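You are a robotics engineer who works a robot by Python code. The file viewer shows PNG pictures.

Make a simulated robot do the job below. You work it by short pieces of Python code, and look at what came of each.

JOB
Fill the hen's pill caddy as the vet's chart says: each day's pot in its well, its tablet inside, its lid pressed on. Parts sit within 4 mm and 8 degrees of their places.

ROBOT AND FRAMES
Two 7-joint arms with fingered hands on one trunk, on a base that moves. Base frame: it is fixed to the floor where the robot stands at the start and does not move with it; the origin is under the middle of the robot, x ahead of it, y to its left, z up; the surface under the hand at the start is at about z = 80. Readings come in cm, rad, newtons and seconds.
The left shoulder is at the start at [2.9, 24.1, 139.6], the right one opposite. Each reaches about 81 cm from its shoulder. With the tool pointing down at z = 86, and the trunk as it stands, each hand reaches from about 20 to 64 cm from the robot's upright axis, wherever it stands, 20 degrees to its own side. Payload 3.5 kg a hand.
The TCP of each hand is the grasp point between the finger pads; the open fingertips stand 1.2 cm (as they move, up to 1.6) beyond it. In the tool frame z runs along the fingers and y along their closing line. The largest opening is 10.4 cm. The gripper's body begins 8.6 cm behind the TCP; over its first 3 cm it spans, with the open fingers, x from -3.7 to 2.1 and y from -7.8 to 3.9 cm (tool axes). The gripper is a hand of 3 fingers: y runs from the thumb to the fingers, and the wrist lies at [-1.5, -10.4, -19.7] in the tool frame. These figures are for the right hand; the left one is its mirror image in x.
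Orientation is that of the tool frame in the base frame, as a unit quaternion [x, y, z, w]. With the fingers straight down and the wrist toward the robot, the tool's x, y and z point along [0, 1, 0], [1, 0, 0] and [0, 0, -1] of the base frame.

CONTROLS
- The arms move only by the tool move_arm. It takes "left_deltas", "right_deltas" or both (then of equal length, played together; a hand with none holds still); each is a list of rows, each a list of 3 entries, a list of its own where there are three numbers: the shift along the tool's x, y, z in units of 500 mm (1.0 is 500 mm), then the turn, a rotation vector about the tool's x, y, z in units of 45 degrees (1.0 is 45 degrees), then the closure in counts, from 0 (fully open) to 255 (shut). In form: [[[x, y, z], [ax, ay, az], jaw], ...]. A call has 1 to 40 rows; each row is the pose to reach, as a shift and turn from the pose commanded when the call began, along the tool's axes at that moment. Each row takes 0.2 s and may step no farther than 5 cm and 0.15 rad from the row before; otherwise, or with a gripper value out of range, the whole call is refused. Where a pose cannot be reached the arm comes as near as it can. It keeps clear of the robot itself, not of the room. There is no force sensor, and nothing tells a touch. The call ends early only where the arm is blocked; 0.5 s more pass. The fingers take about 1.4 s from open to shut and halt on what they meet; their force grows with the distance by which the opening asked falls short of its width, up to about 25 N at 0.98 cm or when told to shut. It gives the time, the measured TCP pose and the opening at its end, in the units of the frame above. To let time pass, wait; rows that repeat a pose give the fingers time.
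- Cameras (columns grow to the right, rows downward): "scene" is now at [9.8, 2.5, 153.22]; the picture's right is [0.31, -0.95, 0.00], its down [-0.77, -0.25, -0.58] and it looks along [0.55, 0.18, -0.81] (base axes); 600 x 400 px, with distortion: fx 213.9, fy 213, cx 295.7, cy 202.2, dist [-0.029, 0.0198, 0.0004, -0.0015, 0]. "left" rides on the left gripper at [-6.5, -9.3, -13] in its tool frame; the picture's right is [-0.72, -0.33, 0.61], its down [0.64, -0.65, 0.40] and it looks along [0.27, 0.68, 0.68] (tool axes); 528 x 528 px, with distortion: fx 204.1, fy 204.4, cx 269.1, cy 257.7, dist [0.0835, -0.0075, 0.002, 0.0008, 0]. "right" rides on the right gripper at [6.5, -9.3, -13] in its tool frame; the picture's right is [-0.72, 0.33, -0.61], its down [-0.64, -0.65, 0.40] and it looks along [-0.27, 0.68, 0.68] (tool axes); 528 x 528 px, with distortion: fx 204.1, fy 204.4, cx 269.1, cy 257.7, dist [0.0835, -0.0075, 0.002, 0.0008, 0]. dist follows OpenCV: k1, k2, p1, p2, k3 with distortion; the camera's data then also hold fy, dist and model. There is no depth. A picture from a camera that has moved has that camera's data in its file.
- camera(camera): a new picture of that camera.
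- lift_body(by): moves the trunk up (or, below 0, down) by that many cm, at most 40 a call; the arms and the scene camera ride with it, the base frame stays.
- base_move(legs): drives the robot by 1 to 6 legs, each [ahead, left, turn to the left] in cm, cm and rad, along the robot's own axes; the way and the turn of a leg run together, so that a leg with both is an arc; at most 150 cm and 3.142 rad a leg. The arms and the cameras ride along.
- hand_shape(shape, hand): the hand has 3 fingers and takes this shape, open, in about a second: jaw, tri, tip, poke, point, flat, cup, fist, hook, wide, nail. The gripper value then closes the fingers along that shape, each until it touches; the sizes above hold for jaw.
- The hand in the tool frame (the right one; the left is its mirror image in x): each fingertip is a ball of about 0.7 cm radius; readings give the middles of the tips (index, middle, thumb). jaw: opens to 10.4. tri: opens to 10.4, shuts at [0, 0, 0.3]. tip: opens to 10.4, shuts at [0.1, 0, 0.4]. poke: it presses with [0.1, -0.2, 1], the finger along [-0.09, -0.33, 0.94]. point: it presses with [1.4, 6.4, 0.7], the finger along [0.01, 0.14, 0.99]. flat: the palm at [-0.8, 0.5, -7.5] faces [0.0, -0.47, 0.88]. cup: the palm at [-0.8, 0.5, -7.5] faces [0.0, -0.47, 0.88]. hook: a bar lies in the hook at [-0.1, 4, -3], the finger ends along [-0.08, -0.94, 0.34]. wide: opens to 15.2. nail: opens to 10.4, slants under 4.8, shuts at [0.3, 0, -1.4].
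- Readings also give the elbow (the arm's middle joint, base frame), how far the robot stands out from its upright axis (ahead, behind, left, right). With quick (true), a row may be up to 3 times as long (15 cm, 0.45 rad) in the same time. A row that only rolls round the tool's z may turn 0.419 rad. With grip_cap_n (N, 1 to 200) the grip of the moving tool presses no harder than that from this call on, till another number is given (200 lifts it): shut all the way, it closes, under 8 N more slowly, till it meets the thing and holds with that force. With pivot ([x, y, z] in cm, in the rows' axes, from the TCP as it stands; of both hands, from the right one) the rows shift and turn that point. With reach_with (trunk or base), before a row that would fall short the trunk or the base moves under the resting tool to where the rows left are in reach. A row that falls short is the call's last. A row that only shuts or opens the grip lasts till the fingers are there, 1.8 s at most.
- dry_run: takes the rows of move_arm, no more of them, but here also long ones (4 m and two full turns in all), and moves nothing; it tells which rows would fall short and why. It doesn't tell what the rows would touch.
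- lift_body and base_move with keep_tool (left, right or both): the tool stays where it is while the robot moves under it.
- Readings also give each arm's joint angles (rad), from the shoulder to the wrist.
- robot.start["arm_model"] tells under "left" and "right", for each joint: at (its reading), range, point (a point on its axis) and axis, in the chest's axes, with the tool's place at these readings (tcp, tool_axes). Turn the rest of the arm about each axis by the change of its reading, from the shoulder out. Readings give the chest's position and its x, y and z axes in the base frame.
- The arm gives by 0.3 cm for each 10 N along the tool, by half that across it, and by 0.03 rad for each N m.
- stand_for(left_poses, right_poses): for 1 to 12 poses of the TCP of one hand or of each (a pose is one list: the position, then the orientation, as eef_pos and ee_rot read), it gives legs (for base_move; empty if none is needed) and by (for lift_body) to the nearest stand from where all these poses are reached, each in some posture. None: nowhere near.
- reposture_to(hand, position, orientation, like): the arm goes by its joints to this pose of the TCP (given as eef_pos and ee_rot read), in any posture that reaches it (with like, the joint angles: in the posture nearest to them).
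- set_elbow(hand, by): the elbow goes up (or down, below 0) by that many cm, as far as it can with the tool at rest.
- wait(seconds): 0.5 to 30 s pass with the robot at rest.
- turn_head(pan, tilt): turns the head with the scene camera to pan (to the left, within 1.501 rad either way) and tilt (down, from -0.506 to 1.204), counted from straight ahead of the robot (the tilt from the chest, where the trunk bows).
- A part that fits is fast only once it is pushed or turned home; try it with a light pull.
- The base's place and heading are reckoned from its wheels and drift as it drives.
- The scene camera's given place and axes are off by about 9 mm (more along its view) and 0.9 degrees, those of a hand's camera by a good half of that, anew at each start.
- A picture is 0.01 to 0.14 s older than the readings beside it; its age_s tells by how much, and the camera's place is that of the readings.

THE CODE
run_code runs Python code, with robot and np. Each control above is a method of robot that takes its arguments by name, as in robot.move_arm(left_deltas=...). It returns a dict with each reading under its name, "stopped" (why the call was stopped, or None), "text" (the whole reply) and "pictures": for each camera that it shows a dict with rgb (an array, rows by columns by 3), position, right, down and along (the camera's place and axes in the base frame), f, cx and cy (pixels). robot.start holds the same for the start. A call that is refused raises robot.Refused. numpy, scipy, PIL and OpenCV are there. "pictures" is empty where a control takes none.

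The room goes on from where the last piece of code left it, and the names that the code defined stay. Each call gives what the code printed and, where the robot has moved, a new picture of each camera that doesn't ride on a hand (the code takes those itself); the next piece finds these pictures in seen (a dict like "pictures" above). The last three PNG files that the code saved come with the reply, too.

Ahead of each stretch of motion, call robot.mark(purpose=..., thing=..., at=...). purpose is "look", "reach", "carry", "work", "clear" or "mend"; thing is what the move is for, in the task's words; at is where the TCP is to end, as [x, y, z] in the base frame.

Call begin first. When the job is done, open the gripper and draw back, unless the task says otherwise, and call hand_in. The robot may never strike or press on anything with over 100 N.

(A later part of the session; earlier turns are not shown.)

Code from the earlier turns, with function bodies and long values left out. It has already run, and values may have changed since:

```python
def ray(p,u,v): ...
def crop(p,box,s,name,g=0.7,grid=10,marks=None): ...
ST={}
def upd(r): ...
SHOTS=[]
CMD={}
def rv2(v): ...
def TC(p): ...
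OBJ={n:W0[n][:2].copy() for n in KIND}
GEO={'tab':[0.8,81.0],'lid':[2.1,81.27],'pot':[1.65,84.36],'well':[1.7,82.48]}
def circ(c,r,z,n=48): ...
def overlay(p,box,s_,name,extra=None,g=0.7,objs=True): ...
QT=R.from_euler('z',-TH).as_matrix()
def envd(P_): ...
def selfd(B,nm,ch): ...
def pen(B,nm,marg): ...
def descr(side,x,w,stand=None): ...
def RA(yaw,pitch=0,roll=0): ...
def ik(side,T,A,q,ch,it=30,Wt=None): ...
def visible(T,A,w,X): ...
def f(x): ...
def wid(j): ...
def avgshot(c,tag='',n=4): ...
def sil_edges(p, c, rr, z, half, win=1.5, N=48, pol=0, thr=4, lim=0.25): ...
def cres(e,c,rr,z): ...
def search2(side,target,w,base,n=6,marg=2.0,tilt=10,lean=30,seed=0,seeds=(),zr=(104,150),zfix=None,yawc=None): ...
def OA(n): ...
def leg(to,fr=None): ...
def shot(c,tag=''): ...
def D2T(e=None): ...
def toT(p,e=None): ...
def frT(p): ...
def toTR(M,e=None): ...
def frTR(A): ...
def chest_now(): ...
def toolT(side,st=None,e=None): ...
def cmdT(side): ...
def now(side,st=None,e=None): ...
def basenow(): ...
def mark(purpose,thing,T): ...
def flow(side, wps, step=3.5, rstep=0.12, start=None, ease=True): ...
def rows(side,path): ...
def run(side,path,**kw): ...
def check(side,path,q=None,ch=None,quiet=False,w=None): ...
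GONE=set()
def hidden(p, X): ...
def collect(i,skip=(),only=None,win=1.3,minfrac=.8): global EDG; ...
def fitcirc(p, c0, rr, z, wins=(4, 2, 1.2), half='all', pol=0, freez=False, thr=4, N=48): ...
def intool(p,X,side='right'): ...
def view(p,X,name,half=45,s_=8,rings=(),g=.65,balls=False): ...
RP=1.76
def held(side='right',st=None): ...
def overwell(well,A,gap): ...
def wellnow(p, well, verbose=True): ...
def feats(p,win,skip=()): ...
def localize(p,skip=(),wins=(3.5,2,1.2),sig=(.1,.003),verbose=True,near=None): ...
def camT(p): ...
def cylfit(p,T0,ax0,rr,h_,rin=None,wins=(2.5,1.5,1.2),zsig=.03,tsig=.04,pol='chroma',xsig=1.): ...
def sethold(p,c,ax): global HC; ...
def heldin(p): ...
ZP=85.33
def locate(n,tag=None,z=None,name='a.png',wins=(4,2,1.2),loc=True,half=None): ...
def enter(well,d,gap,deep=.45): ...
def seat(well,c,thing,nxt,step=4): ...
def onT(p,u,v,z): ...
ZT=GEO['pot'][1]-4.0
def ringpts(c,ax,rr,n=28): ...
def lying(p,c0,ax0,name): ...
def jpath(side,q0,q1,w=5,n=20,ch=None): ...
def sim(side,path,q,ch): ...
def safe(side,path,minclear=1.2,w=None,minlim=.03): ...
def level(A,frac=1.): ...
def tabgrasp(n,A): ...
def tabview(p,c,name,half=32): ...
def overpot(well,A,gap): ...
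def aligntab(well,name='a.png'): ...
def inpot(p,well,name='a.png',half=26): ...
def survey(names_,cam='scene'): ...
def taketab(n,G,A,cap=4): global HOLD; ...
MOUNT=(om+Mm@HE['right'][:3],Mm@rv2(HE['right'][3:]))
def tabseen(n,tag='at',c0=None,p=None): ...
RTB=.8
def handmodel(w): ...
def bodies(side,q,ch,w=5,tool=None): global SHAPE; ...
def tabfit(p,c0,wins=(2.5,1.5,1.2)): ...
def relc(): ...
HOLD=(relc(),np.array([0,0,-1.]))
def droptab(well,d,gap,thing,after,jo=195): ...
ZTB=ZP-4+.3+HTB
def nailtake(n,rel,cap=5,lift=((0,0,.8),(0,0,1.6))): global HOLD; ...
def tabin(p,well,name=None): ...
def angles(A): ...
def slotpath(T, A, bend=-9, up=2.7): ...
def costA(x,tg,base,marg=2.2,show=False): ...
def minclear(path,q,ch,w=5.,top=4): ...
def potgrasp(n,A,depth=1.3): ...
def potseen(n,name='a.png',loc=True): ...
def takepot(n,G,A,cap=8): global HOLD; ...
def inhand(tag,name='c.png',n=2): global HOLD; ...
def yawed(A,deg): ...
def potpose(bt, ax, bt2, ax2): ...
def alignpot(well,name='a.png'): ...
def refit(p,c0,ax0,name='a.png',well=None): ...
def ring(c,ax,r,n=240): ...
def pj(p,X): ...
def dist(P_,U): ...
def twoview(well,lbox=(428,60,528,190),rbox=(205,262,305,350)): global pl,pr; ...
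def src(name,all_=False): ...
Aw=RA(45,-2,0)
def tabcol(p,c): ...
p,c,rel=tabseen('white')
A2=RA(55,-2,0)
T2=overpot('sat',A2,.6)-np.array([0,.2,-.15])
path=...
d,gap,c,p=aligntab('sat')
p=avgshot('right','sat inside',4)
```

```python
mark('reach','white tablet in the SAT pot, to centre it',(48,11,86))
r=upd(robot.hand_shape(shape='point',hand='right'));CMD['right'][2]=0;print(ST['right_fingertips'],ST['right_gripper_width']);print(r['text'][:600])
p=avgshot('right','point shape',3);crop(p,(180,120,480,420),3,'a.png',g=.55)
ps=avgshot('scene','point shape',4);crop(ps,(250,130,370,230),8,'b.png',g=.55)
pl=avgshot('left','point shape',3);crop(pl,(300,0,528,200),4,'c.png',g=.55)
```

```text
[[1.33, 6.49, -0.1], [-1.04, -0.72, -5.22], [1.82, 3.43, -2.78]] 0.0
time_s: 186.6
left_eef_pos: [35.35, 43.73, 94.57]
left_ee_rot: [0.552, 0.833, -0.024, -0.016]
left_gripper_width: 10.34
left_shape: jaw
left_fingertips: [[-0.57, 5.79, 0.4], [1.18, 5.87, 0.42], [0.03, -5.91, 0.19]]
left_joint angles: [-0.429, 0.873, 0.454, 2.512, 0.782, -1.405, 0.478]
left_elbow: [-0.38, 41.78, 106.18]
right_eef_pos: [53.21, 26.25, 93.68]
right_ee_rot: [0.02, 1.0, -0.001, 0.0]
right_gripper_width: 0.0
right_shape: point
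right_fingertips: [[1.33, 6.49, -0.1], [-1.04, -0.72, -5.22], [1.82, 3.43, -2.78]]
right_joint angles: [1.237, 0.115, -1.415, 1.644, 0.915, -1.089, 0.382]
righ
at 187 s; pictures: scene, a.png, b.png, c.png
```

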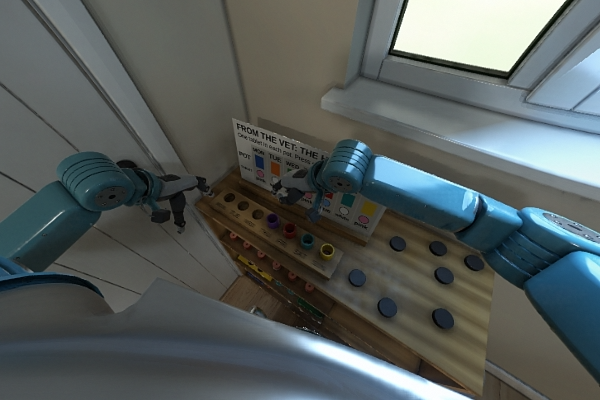

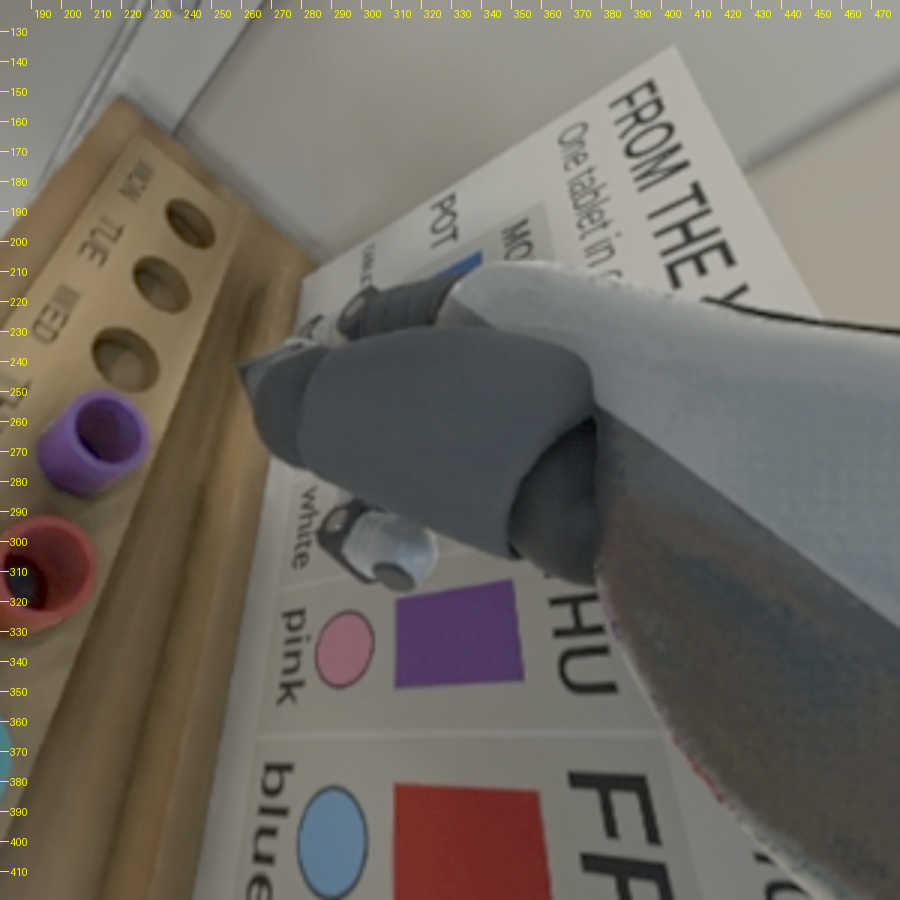

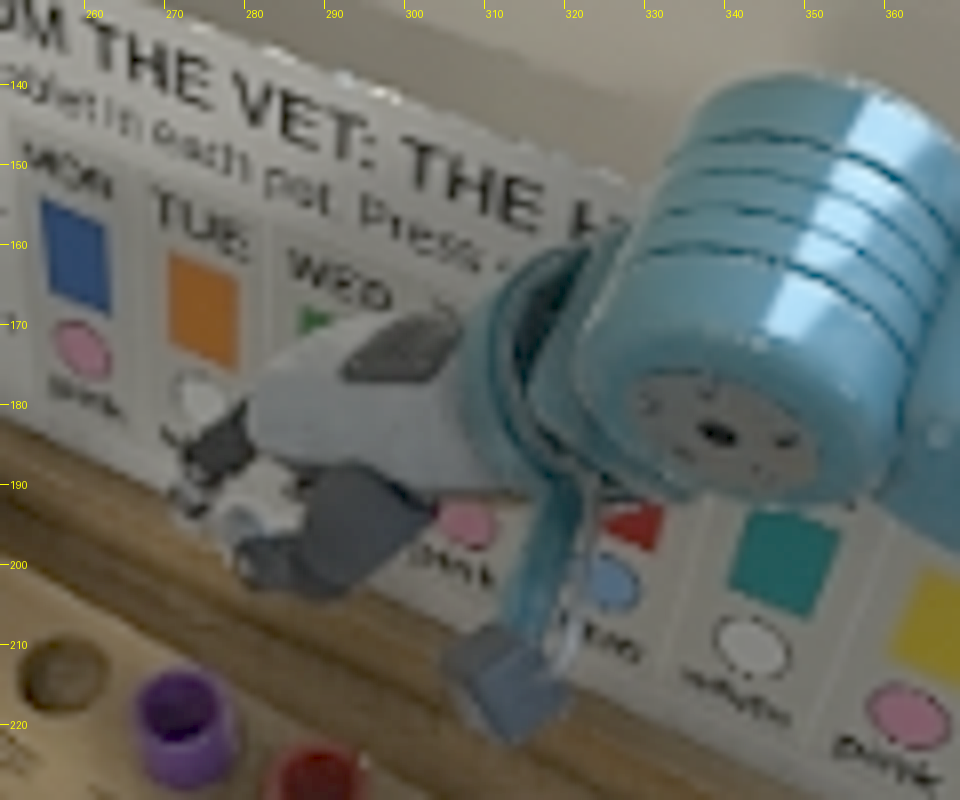

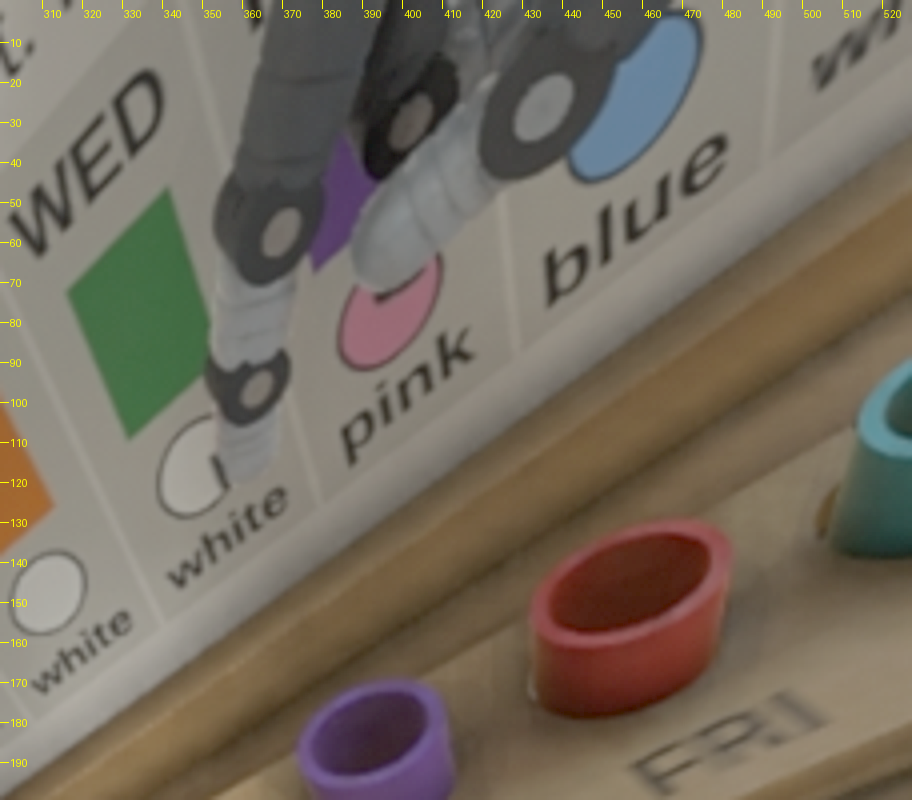

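```python
localize(pl,near=OA('thu'),verbose=False)
T_,A_=toolT('right')
def intoolplane(p,u,v,x):
    o,d=ray(TC(p),u,v);o=QT@o;d=QT@d;ot=A_.T@(o-T_);dt=A_.T@d;return ot+dt*(x-ot[0])/dt[0]
for nm_,u,v,x in(('tip end',362,120,1.33),('DIP cap',364,97,2.1),('PIP cap',370,58,2.3),('th tip',395,63,1.82),('th IP cap',436,27,2.7),('th low',428,45,2.3),('DIP L',351.5,91,1.3),('DIP R',372,90,1.3),('mid L',353,77,1.3),('mid R',373,75,1.3),('dist L',354,109,1.3),('dist R',369,111,1.3),('PIP L',353,52,1.3),('PIP R',380,50,1.3)):
    print(nm_,intoolplane(pl,u,v,x))
print(pj(pl,T_+A_@np.array([1.33,6.49,-.1])),pj(pl,T_+A_@np.array([1.82,3.43,-2.78])))
```

```text
tip end [1.33 6.65 0.71]
DIP cap [ 2.1   6.08 -1.68]
PIP cap [ 2.3   5.16 -4.11]
th tip [ 1.82  3.67 -2.34]
th IP cap [ 2.7   1.5  -3.18]
th low [ 2.3   1.81 -2.24]
DIP L [ 1.3   6.8  -2.33]
DIP R [ 1.3   5.37 -1.28]
mid L [ 1.3   6.43 -3.24]
mid R [ 1.3   5.1  -2.33]
dist L [ 1.3   7.01 -0.76]
dist R [1.3  5.94 0.31]
PIP L [ 1.3   6.02 -4.77]
PIP R [ 1.3   4.39 -3.6 ]
[[361.72 111.5 ]] [[398.08  53.91]]
at 187 s; pictures: none, as the robot has not moved
```

```python
psat=[q_ for q_ in SHOTS if q_.get('tag')=='sat inside'][-1];pthu=[q_ for q_ in SHOTS if q_.get('tag')=='thu inside'][-1]
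for z_ in(81.45,81.65,81.85):
    pass
c=OA('p_sat');view(psat,np.r_[c,ZP-1.5],'a.png',half=26,s_=14,g=.45,rings=[(c,1.43,81.63),(c+[-.48,.04],RTB,ZTB)])
print(tabin(pthu,'thu','b.png'))
TIP=np.array([1.33,6.49,-.1]);FAX=np.array([.01,.30,.954]);FAX/=np.linalg.norm(FAX)
def pointA(yaw,dvec):
    A=RA(yaw,0,0);f0=A@FAX;d=np.array(dvec,float);d/=np.linalg.norm(d);v=np.cross(f0,d);return rv2(v/np.linalg.norm(v)*np.arcsin(np.linalg.norm(v)))@A
def tipT(X,A): return np.array(X,float)+[0,0,.72]-A@TIP   # X: lowest point of the ball
SHAPE='jaw'
for yaw in(45,60,75):
    An=pointA(yaw,(-.07,0,-1));X=np.r_[OA('p_sat')+[-.48,.04],ZTB]
    print(yaw,angles(An).round(0),'thumb bottom',(tipT(X,An)+An@np.array([1.82,3.43,-2.78]))-[0,0,.75])
    path=flow('right',[(tipT(np.r_[OA('p_sat'),88],An),An,0),(tipT(X,An),An,0)],step=3.5);check('right',path,w=10)
```

```text
thu tablet offset [-0.52 -0.24] = 0.57 match 0.98 view 21
[-0.52 -0.24]
45 [ 46. -20.   2.] thumb bottom [51.26 11.95 85.91]
9 rows; [('tip-caddy', (-0.2, 8)), ('middle-chart', (5.9, 0)), ('middle-foot', (6.0, 8)), ('tip-chart', (6.1, 0))] lim 0.41 (6, 6) ikerr 0.0 self 7.5 q [ 1.05  0.21 -1.52  1.88  0.72 -1.49  1.09] el [ 55.6 -23.3 106.2]
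60 [ 62. -19.   3.] thumb bottom [51.62 11.51 85.89]
8 rows; [('tip-caddy', (-0.2, 7)), ('middle-foot', (5.7, 7)), ('middle-chart', (5.9, 0)), ('tip-chart', (6.0, 0))] lim 0.55 (4, 4) ikerr 0.0 self 7.5 q [ 1.09  0.27 -1.53  1.85  0.82 -1.36  0.79] el [ 56.5 -24.7 107.4]
75 [ 77. -18.   3.] thumb bottom [52.09 11.17 85.85]
7 rows; [('tip-caddy', (-0.3, 6)), ('middle-foot', (5.6, 6)), ('middle-chart', (5.8, 0)), ('tip-chart', (5.9, 0))] lim 0.57 (2, 0) ikerr 0.0 self 7.6 q [ 1.14  0.29 -1.54  1.79  0.95 -1.24  0.46] el [ 57.2 -25.3 108.5]
at 187 s; pictures: a.png, b.png
```

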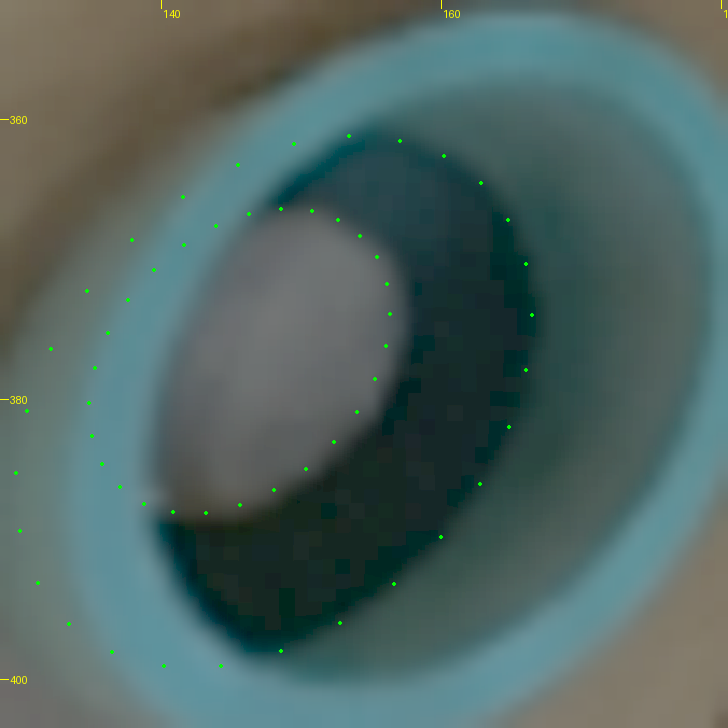

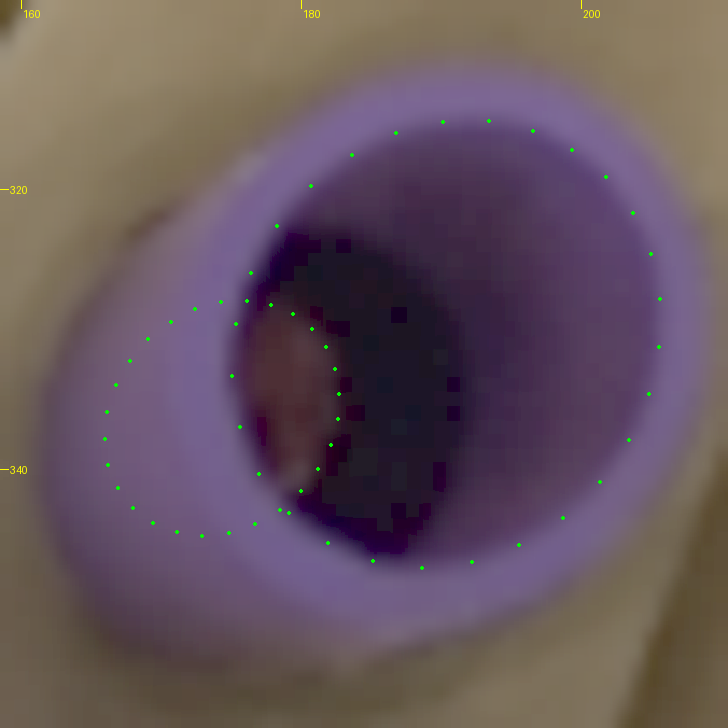

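```python
An=pointA(65,(-.07,0,-1));X0_=np.r_[OA('p_sat')+[-.1,0],ZP+.2];e_=np.array([0,.25,-.25])
mark('reach','white tablet in the SAT pot, to centre it',tipT(np.r_[OA('p_sat')+[-.48,.04],ZTB],An))
path=flow('right',[(tipT(X0_+[0,.8,3],An)-e_,An,0),(tipT(X0_,An)-e_,An,0)],step=3.2);safe('right',path,w=10);run('right',path)
def tipnow(p=None,near=None):
    p=p or avgshot('right','tip',3);localize(p,near=near,verbose=False);o,M=camT(p);t_=np.array(ST['right_fingertips'][0])
    X=o+M@(MOUNT[1].T@(t_-MOUNT[0]));T_,A_=toolT('right');print('ball bottom by camera',X-[0,0,.72],'by reading',T_+A_@t_-[0,0,.72],t_,'ds',p['ds'][:3]);return X-[0,0,.72],p
Xt,p=tipnow(near=OA('sat'))
overlay(p,(170,180,340,350),5,'a.png',objs=False,g=.55,extra=np.concatenate([circ(OA('p_sat'),1.43,ZP,28),circ(OA('p_fri'),1.43,ZP,28),[Xt]])@QT)
pl=avgshot('left','tip',3);localize(pl,near=OA('sat'),verbose=False)
overlay(pl,(428,20,528,150),7,'b.png',objs=False,g=.55,extra=np.concatenate([circ(OA('p_sat'),1.43,ZP,28),circ(OA('p_fri'),1.43,ZP,28),circ(Xt[:2],.72,Xt[2]+.72,16)])@QT)
```

```text
7 rows; [('middle-chart', (5.9, 0)), ('tip-chart', (6.0, 0)), ('tip-foot', (6.7, 6)), ('middle-foot', (6.7, 6))] lim 0.55 (2, 0) ikerr 0.0 self 7.5 q [ 1.16  0.29 -1.49  1.9   0.93 -1.38  0.7 ] el [ 57.7 -25.2 109.3]
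t 189.1 at [52.11  6.84 88.49] err [0.09 0.24 0.03] rot [-0.11 -0.1   0.06] w 0.0 el [ 57.9 -24.8 109.5] chest 123.99
ball bottom by camera [53.19 12.78 85.69] by reading [53.19 12.9  85.81] [ 1.41  6.31 -0.04] ds [-0.04 -0.04 -0.1 ]
at 189 s; pictures: scene, a.png, b.png
```

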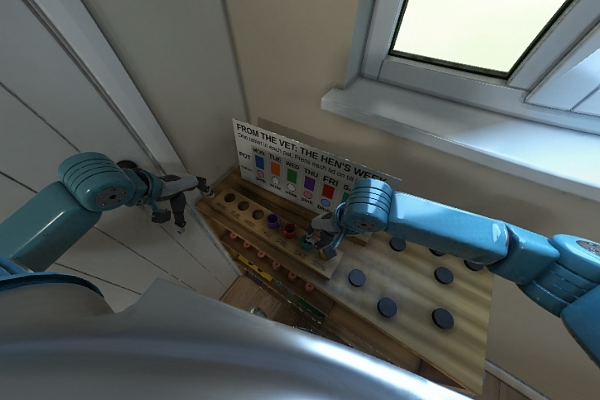

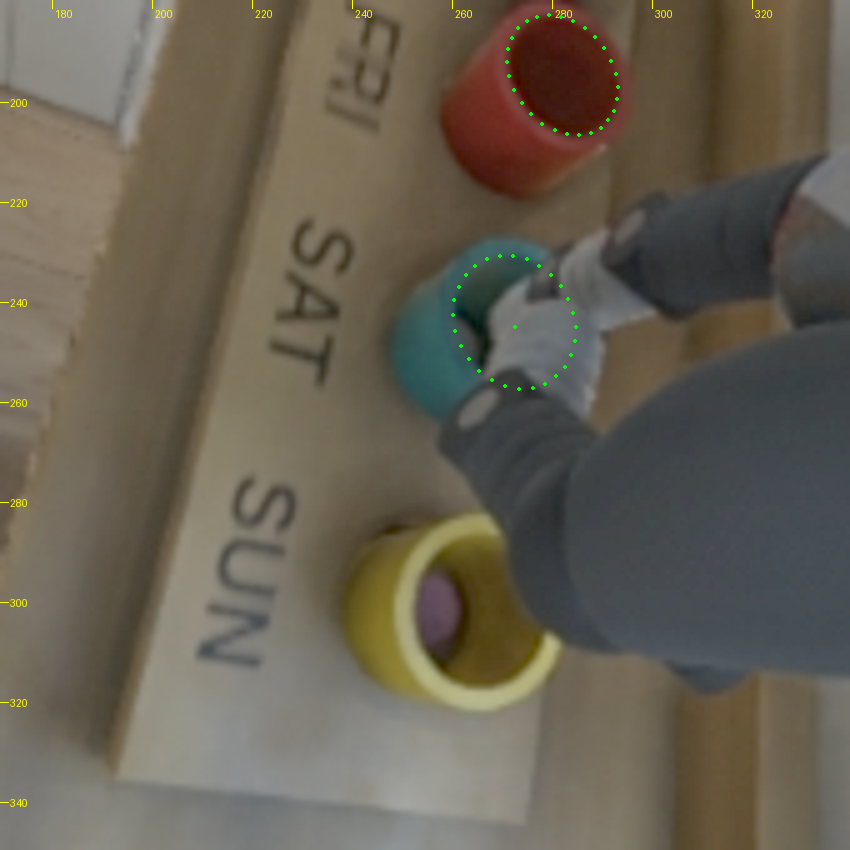

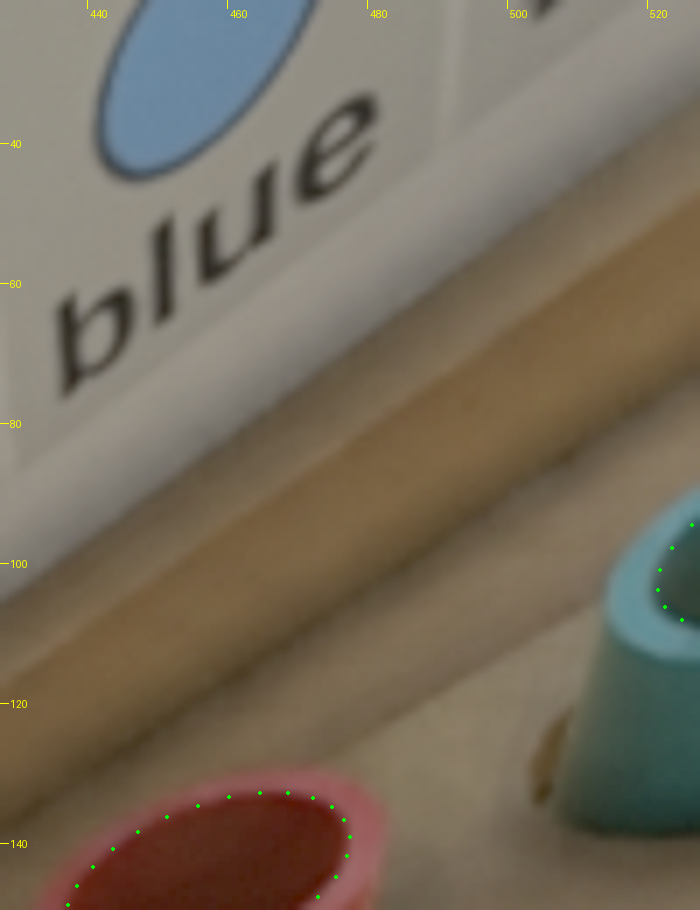

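```python
def nudge(well,Xt,off,to,press=.13,extra=.06):
    T,A=cmdT('right');n='p_'+well;c=OA(n);X1=np.r_[c+off*.95,ZTB-press];dv=np.r_[to-off,0];dv*=1+extra/np.linalg.norm(dv)
    P_=lambda X:T+(np.array(X)-Xt)
    Xs=[np.r_[c+off*.3,ZP-.9],np.r_[c+off*.7,ZTB+.9],X1+[0,0,.45],X1+[0,0,.15],X1,X1+dv*.25,X1+dv*.6,X1+dv,X1+dv,X1+dv+[0,0,.5],np.r_[c,ZP-1],np.r_[c,ZP+1]]
    return [(P_(X),A,0) for X in Xs]
Xt=Xt+An@np.array([-.04,.09,-.03])
path=nudge('sat',Xt,np.array([-.48,.04]),np.array([.06,.04]))
T=cmdT('right')[0];eT=T-tipT(Xt,An);print(eT)
dv=np.array([.52,.24]);dv/=np.linalg.norm(dv);An2=pointA(70,(-.07*dv[0],-.07*dv[1],-1));X0_=np.r_[OA('p_thu')-.1*dv,ZP+.3]
mark('work','slide the white tablet to the middle of the SAT pot',path[7][0])
run('right',path[:9])
mark('reach','pink tablet in the THU pot, to centre it',tipT(np.r_[OA('p_thu')+[-.52,-.24],ZTB],An2))
path=path[9:]+flow('right',[(tipT(X0_+[0,-6,2.6],An2)+eT,An2,0),(tipT(X0_+[0,-.6,1.8],An2)+eT,An2,0),(tipT(X0_,An2)+eT,An2,0)],step=3.2,start=path[-1]);safe('right',path,w=10,minclear=-1);run('right',path)
Xt,p=tipnow(near=OA('thu'))
tabin(p,'sat','a.png');print(fitcirc(p,OA('p_sat'),1.43,ZP),OA('p_sat'));tabin(p,'fri')
pl=avgshot('left','tip',3);localize(pl,near=OA('thu'),verbose=False)
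overlay(pl,(350,100,460,220),7,'b.png',objs=False,g=.55,extra=np.concatenate([circ(OA('p_thu'),1.43,ZP,28),circ(Xt[:2],.72,Xt[2]+.72,16),[Xt]])@QT)
```

```text
[-0.02 -0.05  0.1 ]
t 191.1 at [52.26  7.19 85.18] err [0.01 0.35 0.19] rot [ 0.64 -0.44  0.05] w 0.0 el [ 57.1 -25.  107.9] chest 123.99
9 rows; [('tip-caddy', (0.2, 0)), ('middle-foot', (5.3, 0)), ('tip-foot', (5.6, 0)), ('middle-chart', (6.5, 8))] lim 0.28 (2, 8) ikerr 0.0 self 3.6 q [ 1.22 -0.12 -1.49  1.34  1.   -1.32  0.49] el [ 55.  -12.8 111.1]
t 194.2 at [52.53 19.09 88.38] err [-0.06  0.33 -0.16] rot [-0.27 -0.02 -0.05] w 9.59 el [ 55.1 -12.4 112.2] chest 123.96
ball bottom by camera [53.28 24.95 85.52] by reading [53.22 25.03 85.53] [1.26 6.22 0.  ] ds [-0.01 -0.05 -0.05]
sat tablet offset [ 0.04 -0.08] = 0.09 match 0.92 view 25
None [53.35 13.05]
fri tablet offset [-0.04  0.  ] = 0.04 match 0.92 view 23
at 194 s; pictures: scene, a.png, b.png
```

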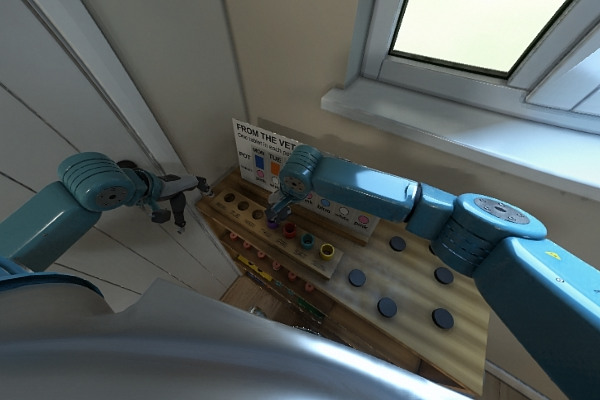

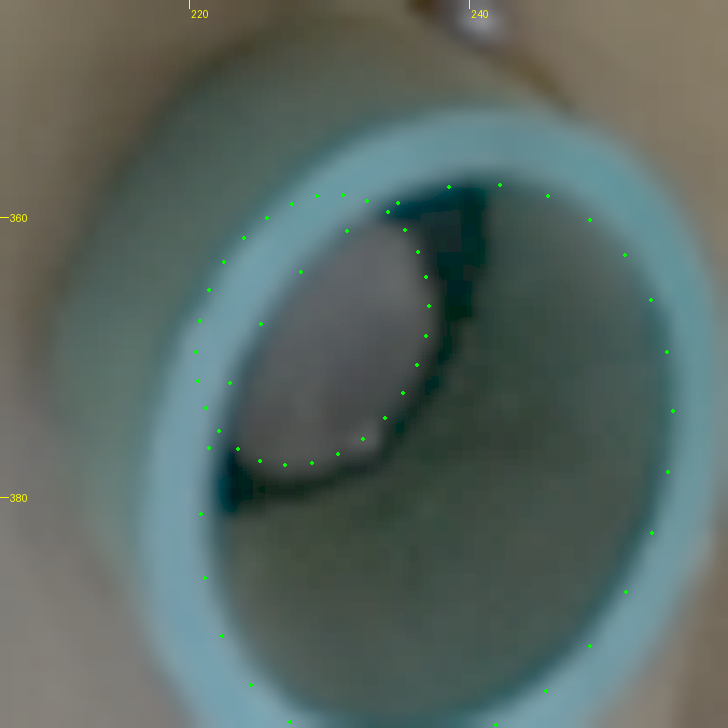

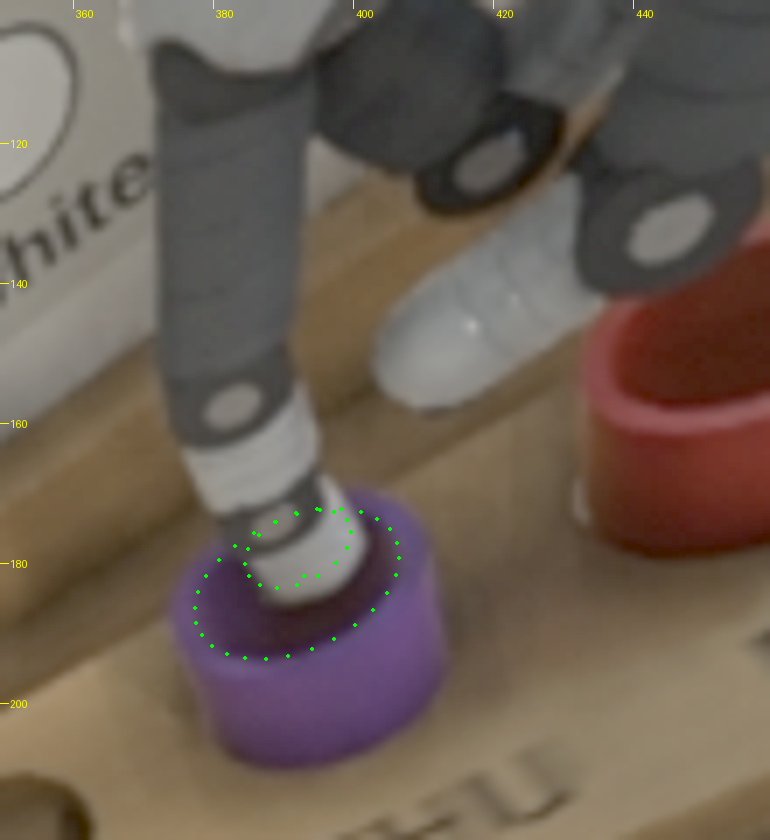

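```python
path=nudge('thu',Xt,np.array([-.52,-.24]),np.array([.02,.02]),press=.05)
mark('work','slide the pink tablet to the middle of the THU pot',path[7][0])
run('right',path[:9]);print(ST['right_fingertips'])
Tup=tipT(np.r_[OA('p_thu')+[.8,1.0],90.5],An2)
mark('clear','THU pot',Tup)
path=path[9:]+flow('right',[(Tup,An2,0)],step=3.2,start=path[-1]);safe('right',path,w=10,minclear=-1);run('right',path)
p=avgshot('right','thu nudged',4);localize(p,near=OA('thu'),verbose=False)
tabin(p,'thu','a.png');tabin(p,'fri','b.png');tabin(p,'sat')
for w_ in('thu','fri','sat'): print(w_,fitcirc(p,OA('p_'+w_),1.43,ZP),OA('p_'+w_))
```

```text
t 196.5 at [52.96 19.28 85.44] err [0.15 0.31 0.11] rot [ 0.33 -0.03  0.03] w 0.0 el [ 54.3 -12.1 111. ] chest 123.97
[[1.47, 6.2, 0.01], [-1.02, -0.73, -5.86], [1.84, 2.99, -2.7]]
6 rows; [('middle-foot', (4.6, 0)), ('tip-foot', (4.7, 0)), ('middle-chart', (5.9, 0)), ('tip-chart', (6.9, 5))] lim 0.25 (2, 5) ikerr 0.0 self 3.3 q [ 1.34 -0.15 -1.46  1.32  1.11 -1.36  0.49] el [ 56.  -11.7 114.5]
t 198.7 at [53.43 19.97 93.04] err [-0.07  0.12 -0.28] rot [-0.27 -0.02 -0.05] w 9.6 el [ 55.9 -11.3 115.3] chest 123.76
thu tablet offset [-0.04  0.08] = 0.09 match 0.92 view 23
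fri tablet offset [-0.04 -0.08] = 0.09 match 0.92 view 17
sat tablet offset [-0.04 -0.12] = 0.13 match 0.92 view 20
thu (array([53.42, 25.1 , 85.33]), 47, 0.1) [53.41 25.09]
fri (array([53.51, 19.14, 85.33]), 48, 0.1) [53.5  19.12]
sat (array([53.34, 13.13, 85.33]), 31, 0.09) [53.35 13.05]
at 199 s; pictures: scene, a.png, b.png
```

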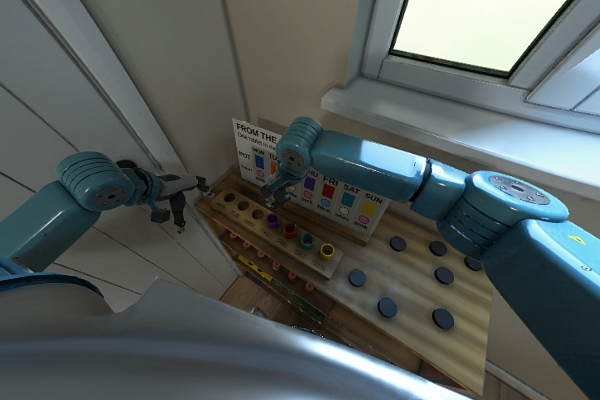

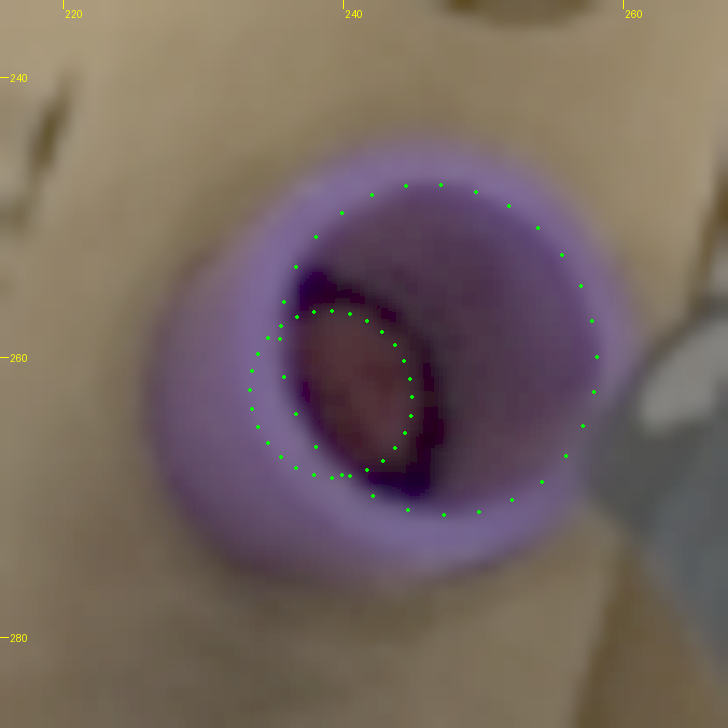

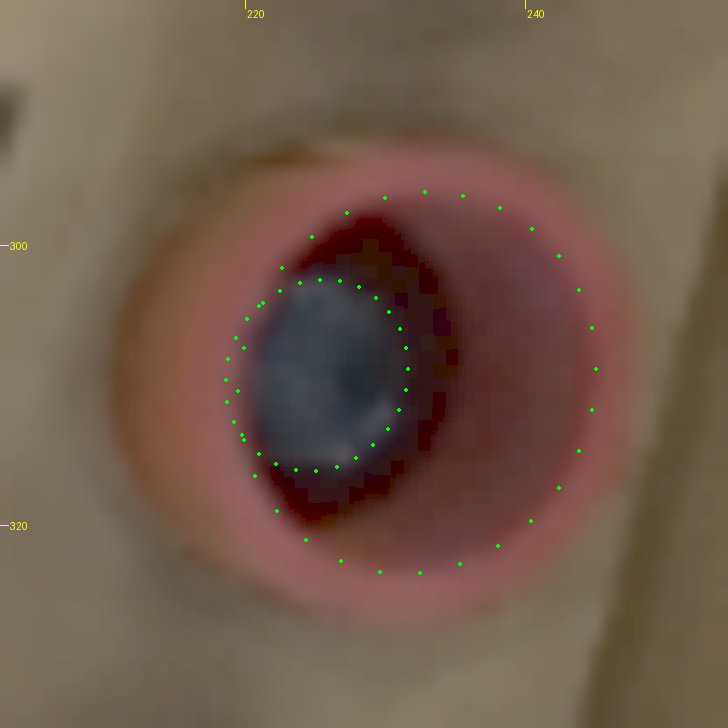

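```python
OBJ['p_sat']=(QT.T@np.array([53.35,13.09,0]))[:2]
RL,ZL=GEO['lid'];HL=ZL-ZT
def lidgrasp(n,A,up=.05): return np.r_[OA(n),ZT+.72+up]-A@np.array([-.15,0,.36])
AL=RA(45,-1.4,-1.5);G=lidgrasp('lidD',AL);print(G,angles(AL),HL)
mark('reach','lid for the SUN pot',G)
r=upd(robot.hand_shape(shape='jaw',hand='right'));CMD['right'][2]=0;SHAPE='jaw'
e_=np.array([0,.22,-.15])
path=flow('right',[((54.5,6,90.5),RA(55,5,0),80),((59,-6,88),AL,105),(G+[-1.2,-1,4.2]-e_,AL,108),(G+[0,0,1.7]-e_,AL,108)],step=4.2);safe('right',path);run('right',path)
def lidseen(n,name='a.png'):
    p=avgshot('right','pre '+n,3);localize(p,skip=[n],near=OA(n),verbose=False)
    c,ax,info=cylfit(p,np.r_[OA(n),ZL],np.array([0,0,1.]),RL,HL,None,wins=(5,2.5,1.2),pol=1,zsig=.01,tsig=.003);o,M=camT(p)
    rel=MOUNT[0]+MOUNT[1]@(M.T@(c-o));print(n,'seen',c,info,'map',OA(n),'in tool',rel,'ds',p['ds'][:3]);OBJ[n]=(QT.T@c)[:2]
    view(p,c,name,half=45,s_=9,rings=[(c,RL,ZL),(c,RL,ZT)],g=.5);return p,c,rel
p,c,rel=lidseen('lidD');print(ST['right_fingertips'])
```

```text
[68.38 -8.44 81.28] [45.   1.4 -1.5] 1.0302088667093017
11 rows; [('index-chart', (2.0, 7)), ('middle-chart', (2.4, 6)), ('tip-chart', (3.2, 7)), ('index-foot', (4.1, 10))] lim 0.2 (4, 6) ikerr 0.0 self 5.1 q [ 1.17  0.89 -1.68  1.93  0.5  -0.76  0.94] el [ 54.7 -42.2 113.1]
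t 203.1 at [68.21 -8.41 83.09] err [-0.17  0.25 -0.04] rot [-0.29  0.31  0.19] w 5.91 el [ 54.4 -42.1 112.5] chest 123.85
lidD seen [68.54 -8.52 81.19] {1: (13, -0.09), 2: (15, -0.44), 5: (10, 0.57)} map [68.5  -8.55] in tool [-0.18  0.19  1.92] ds [-0.01 -0.01 -0.  ]
[[0.66, 3.75, 0.4], [-1.13, 3.78, 0.35], [-0.01, -3.82, 0.3]]
at 203 s; pictures: scene, a.png
```

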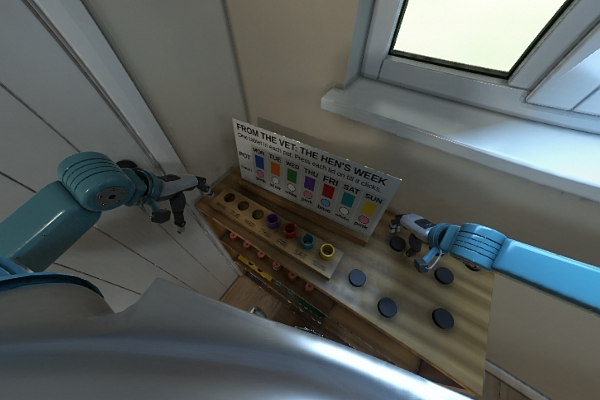

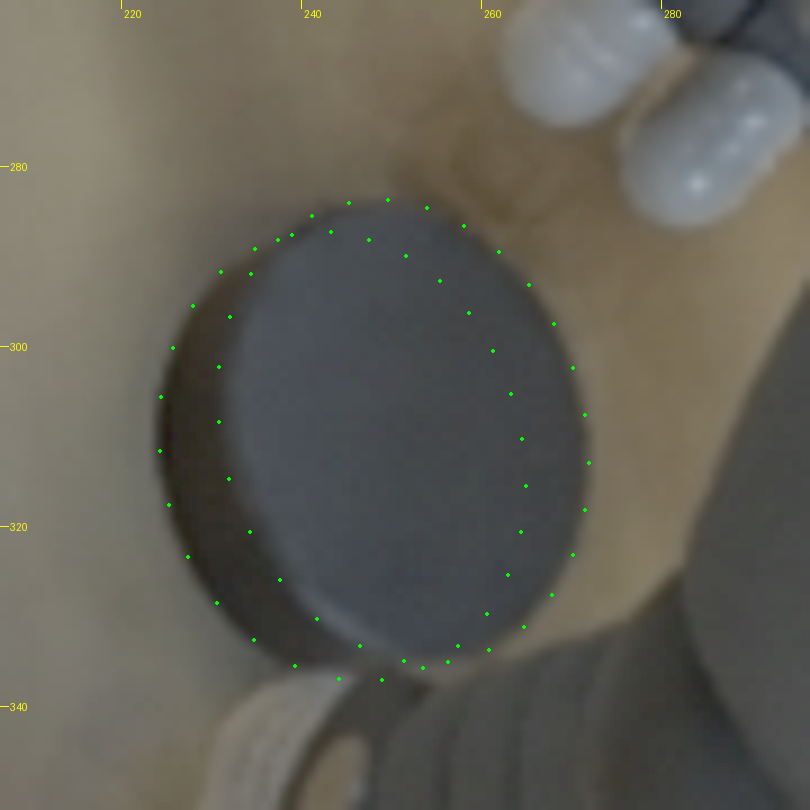

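```python
LREL=np.array([-.15,-.03,.10]);Z=np.array([0,0,1.])
def lidview(p,c,ax,name,extra=(),half=42,s_=10):
    u,v=pj(p,c)[0];ex=np.concatenate([ringpts(c,ax,RL),ringpts(c-HL*ax,ax,RL)]+list(extra))@QT
    overlay(p,(int(u-half-8),int(v-half),int(u+half-8),int(v+half)),s_,name,extra=ex,objs=False,g=.5)
def takelid(n,rel,cap=8):
    global HOLD
    T,A=cmdT('right');G=T+A@(rel-LREL);j=CMD['right'][2]
    run('right',flow('right',[(G,A,j)],step=1.0)+[(G,A,255)],grip_cap_n=cap);print(ST['right_fingertips'])
    GONE.add(n);p=avgshot('right',n+' closed',4);localize(p,skip=[n],near=OA(n),verbose=False)
    c,ax,info=cylfit(p,np.r_[OA(n),ZL],Z,RL,HL,None,wins=(4,2,1.2),pol=1,zsig=.01,tsig=.003);sethold(p,c,ax);HOLD=(relc(),MOUNT[1]@HC[1])
    print('closed',c,info,'in tool',HOLD[0],'ds',p['ds'][:3]);lidview(p,c,ax,'a.png');return p
def lidhand(tag,name='b.png',zsig=.03,tsig=.05,near=None,keep=True,extra=()):
    global HOLD
    p=avgshot('right',tag,4);localize(p,near=near,verbose=False);c0,ax0=heldin(p);A=cmdT('right')[1]
    c,ax,info=cylfit(p,c0,ax0,RL,HL,None,wins=(3,1.8,1.2),pol=1,zsig=zsig,tsig=tsig)
    print(tag,'top',c,'shift in tool',A.T@(c-c0),'tilt',np.degrees(ax[:2]),info,ST['right_gripper_width'],'ds',p['ds'][:3]);lidview(p,c0,ax0,name,extra=extra)
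    if keep: sethold(p,c,ax);HOLD=(relc(),MOUNT[1]@HC[1])
    return p,c,ax
pc=takelid('lidD',rel)
mark('carry','lid onto the SUN pot',np.r_[OA('p_sun'),85.8])
T,A=cmdT('right');run('right',[(T+[0,0,.6],A,255),(T+[-.2,-.1,1.8],A,255)]);print(ST['right_fingertips'])
p,c,ax=lidhand('lidD lifted',keep=False)
```

```text
t 205.6 at [68.65 -8.34 81.29] err [ 0.03  0.19 -0.03] rot [-0.29  0.31  0.19] w 3.7 el [ 54.4 -41.4 111.9] chest 123.85
[[0.58, 2.33, 0.4], [-1.06, 2.27, 0.39], [-0.05, -3.06, 0.28]]
closed [68.5  -8.77 81.19] {1: (10, -0.11), 2: (11, -0.21), 5: (6, 0.64)} in tool [-0.11 -0.4   0.09] ds [ 0.02  0.06 -0.  ]
t 206.5 at [68.47 -8.42 82.92] err [ 0.05  0.21 -0.2 ] rot [-0.18  0.26  0.3 ] w 3.62 el [ 54.4 -41.8 112.3] chest 123.85
[[0.58, 2.33, 0.4], [-1.1, 2.25, 0.42], [-0.04, -2.93, 0.26]]
lidD lifted top [68.25 -8.78 82.88] shift in tool [-0.    0.07 -0.  ] tilt [-0.32 -0.79] {1: (12, -0.05), 2: (11, -0.15), 5: (5, 0.94)} 3.62 ds [-0.    0.02  0.  ]
at 206 s; pictures: scene, a.png, b.png
```

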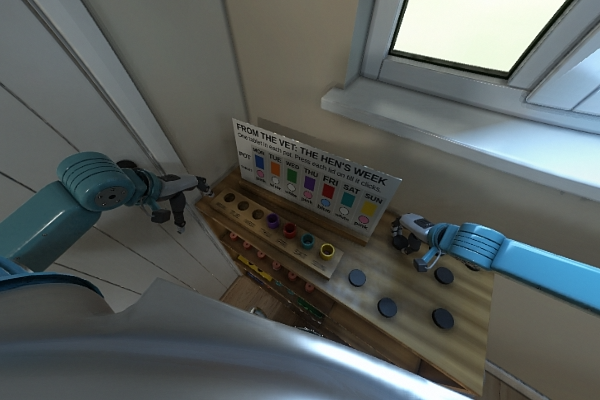

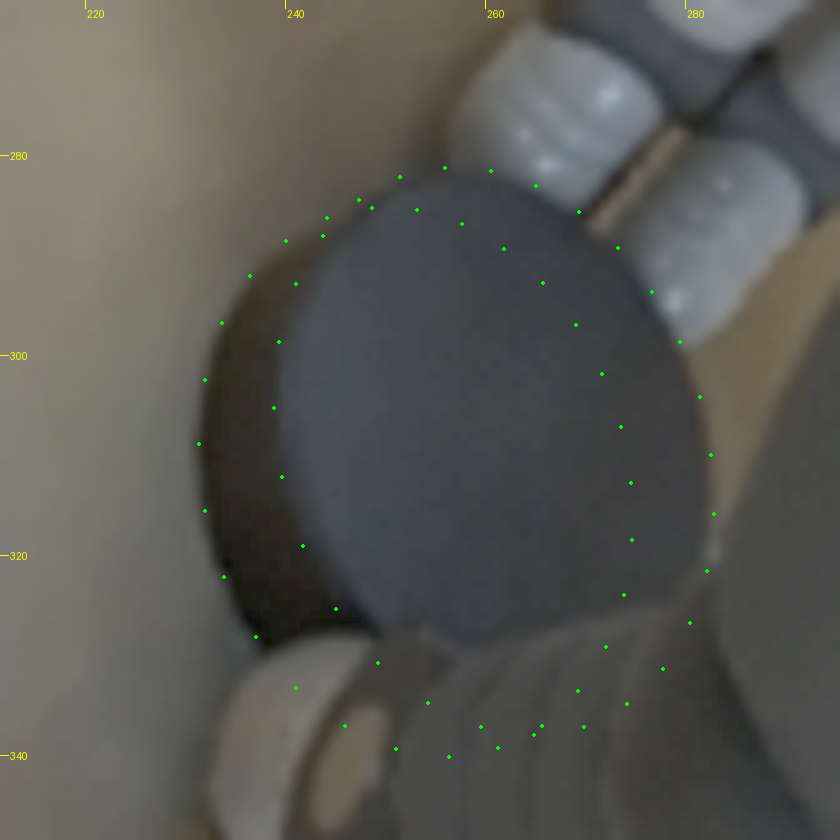

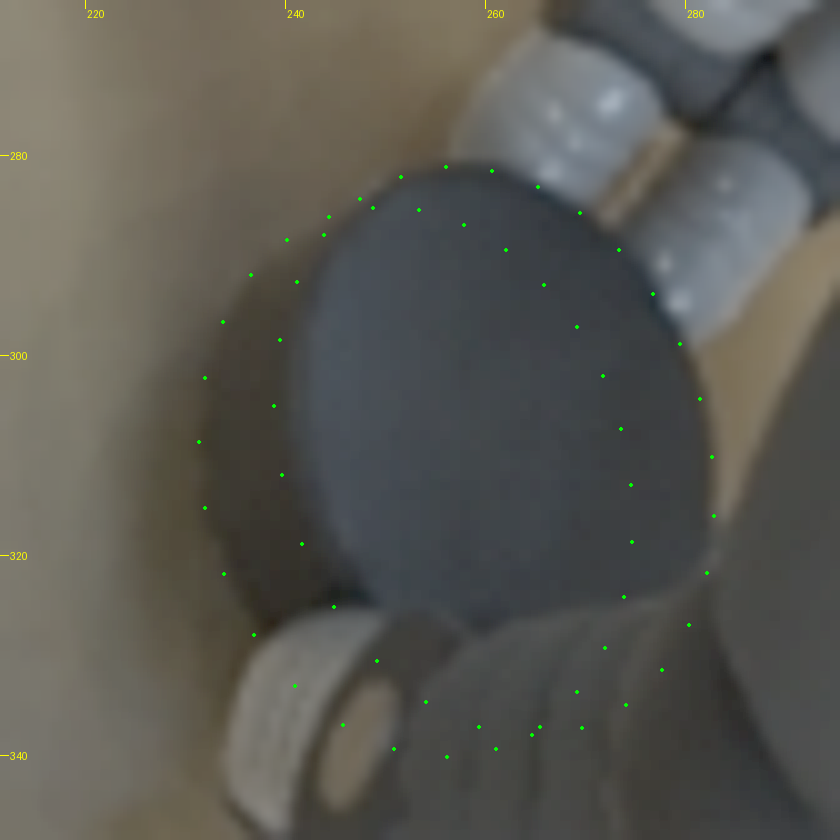

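```python
sethold(p,c,ax);HOLD=(relc(),MOUNT[1]@HC[1]);print(HOLD)
def overlid(well,A,gap): return np.r_[OA('p_'+well),ZP+gap+HL]-A@HOLD[0]
A2=AL;T2=overlid('sun',A2,.7)-np.array([0,.25,-.2]);print(T2)
path=flow('right',[((65,-9,85.5),A2,255),((58,-4,88.3),A2,255),(T2+[.3,-2,.9],A2,255),(T2,A2,255)],step=3.4);safe('right',path,w=3.7);run('right',path)
def potrings(well): return [circ(OA('p_'+well),RP,ZP,28),circ(OA('p_'+well),RP,82.45,28)]
p,c,ax=lidhand('lid over sun',name='a.png',near=OA('sun'),keep=False,extra=potrings('sun'));print(ST['right_fingertips'],'off',c[:2]-OA('p_sun'),'gap',c[2]-HL-ZP)
crop(p,(130,130,400,400),3,'b.png',g=.55)
```

```text
(array([-0.12, -0.33,  0.08]), array([-0.03,  0.01, -1.  ]))
[53.78  7.18 87.35]
9 rows; [('index-chart', (2.4, 2)), ('middle-chart', (2.6, 3)), ('tip-chart', (4.1, 2)), ('palm-chart', (4.4, 2))] lim 0.21 (4, 4) ikerr 0.0 self 6.8 q [ 1.06  0.36 -1.62  2.1   0.31 -1.42  1.23] el [ 56.1 -27.6 106.8]
t 208.6 at [53.85  7.55 87.18] err [ 0.07  0.37 -0.17] rot [-0.23  0.15  0.19] w 3.63 el [ 56.5 -27.3 106.8] chest 123.83
lid over sun top [53.78  7.11 87.2 ] shift in tool [-0.04  0.03  0.  ] tilt [0.12 0.11] {1: (11, -0.0), 2: (5, -0.09), 5: (1, 0.21)} 3.63 ds [ 0.01 -0.01  0.05]
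[[0.58, 2.33, 0.4], [-1.1, 2.25, 0.42], [-0.15, -2.89, 0.36]] off [ 0.15 -0.  ] gap 0.8433603347422007
at 209 s; pictures: scene, a.png, b.png
```

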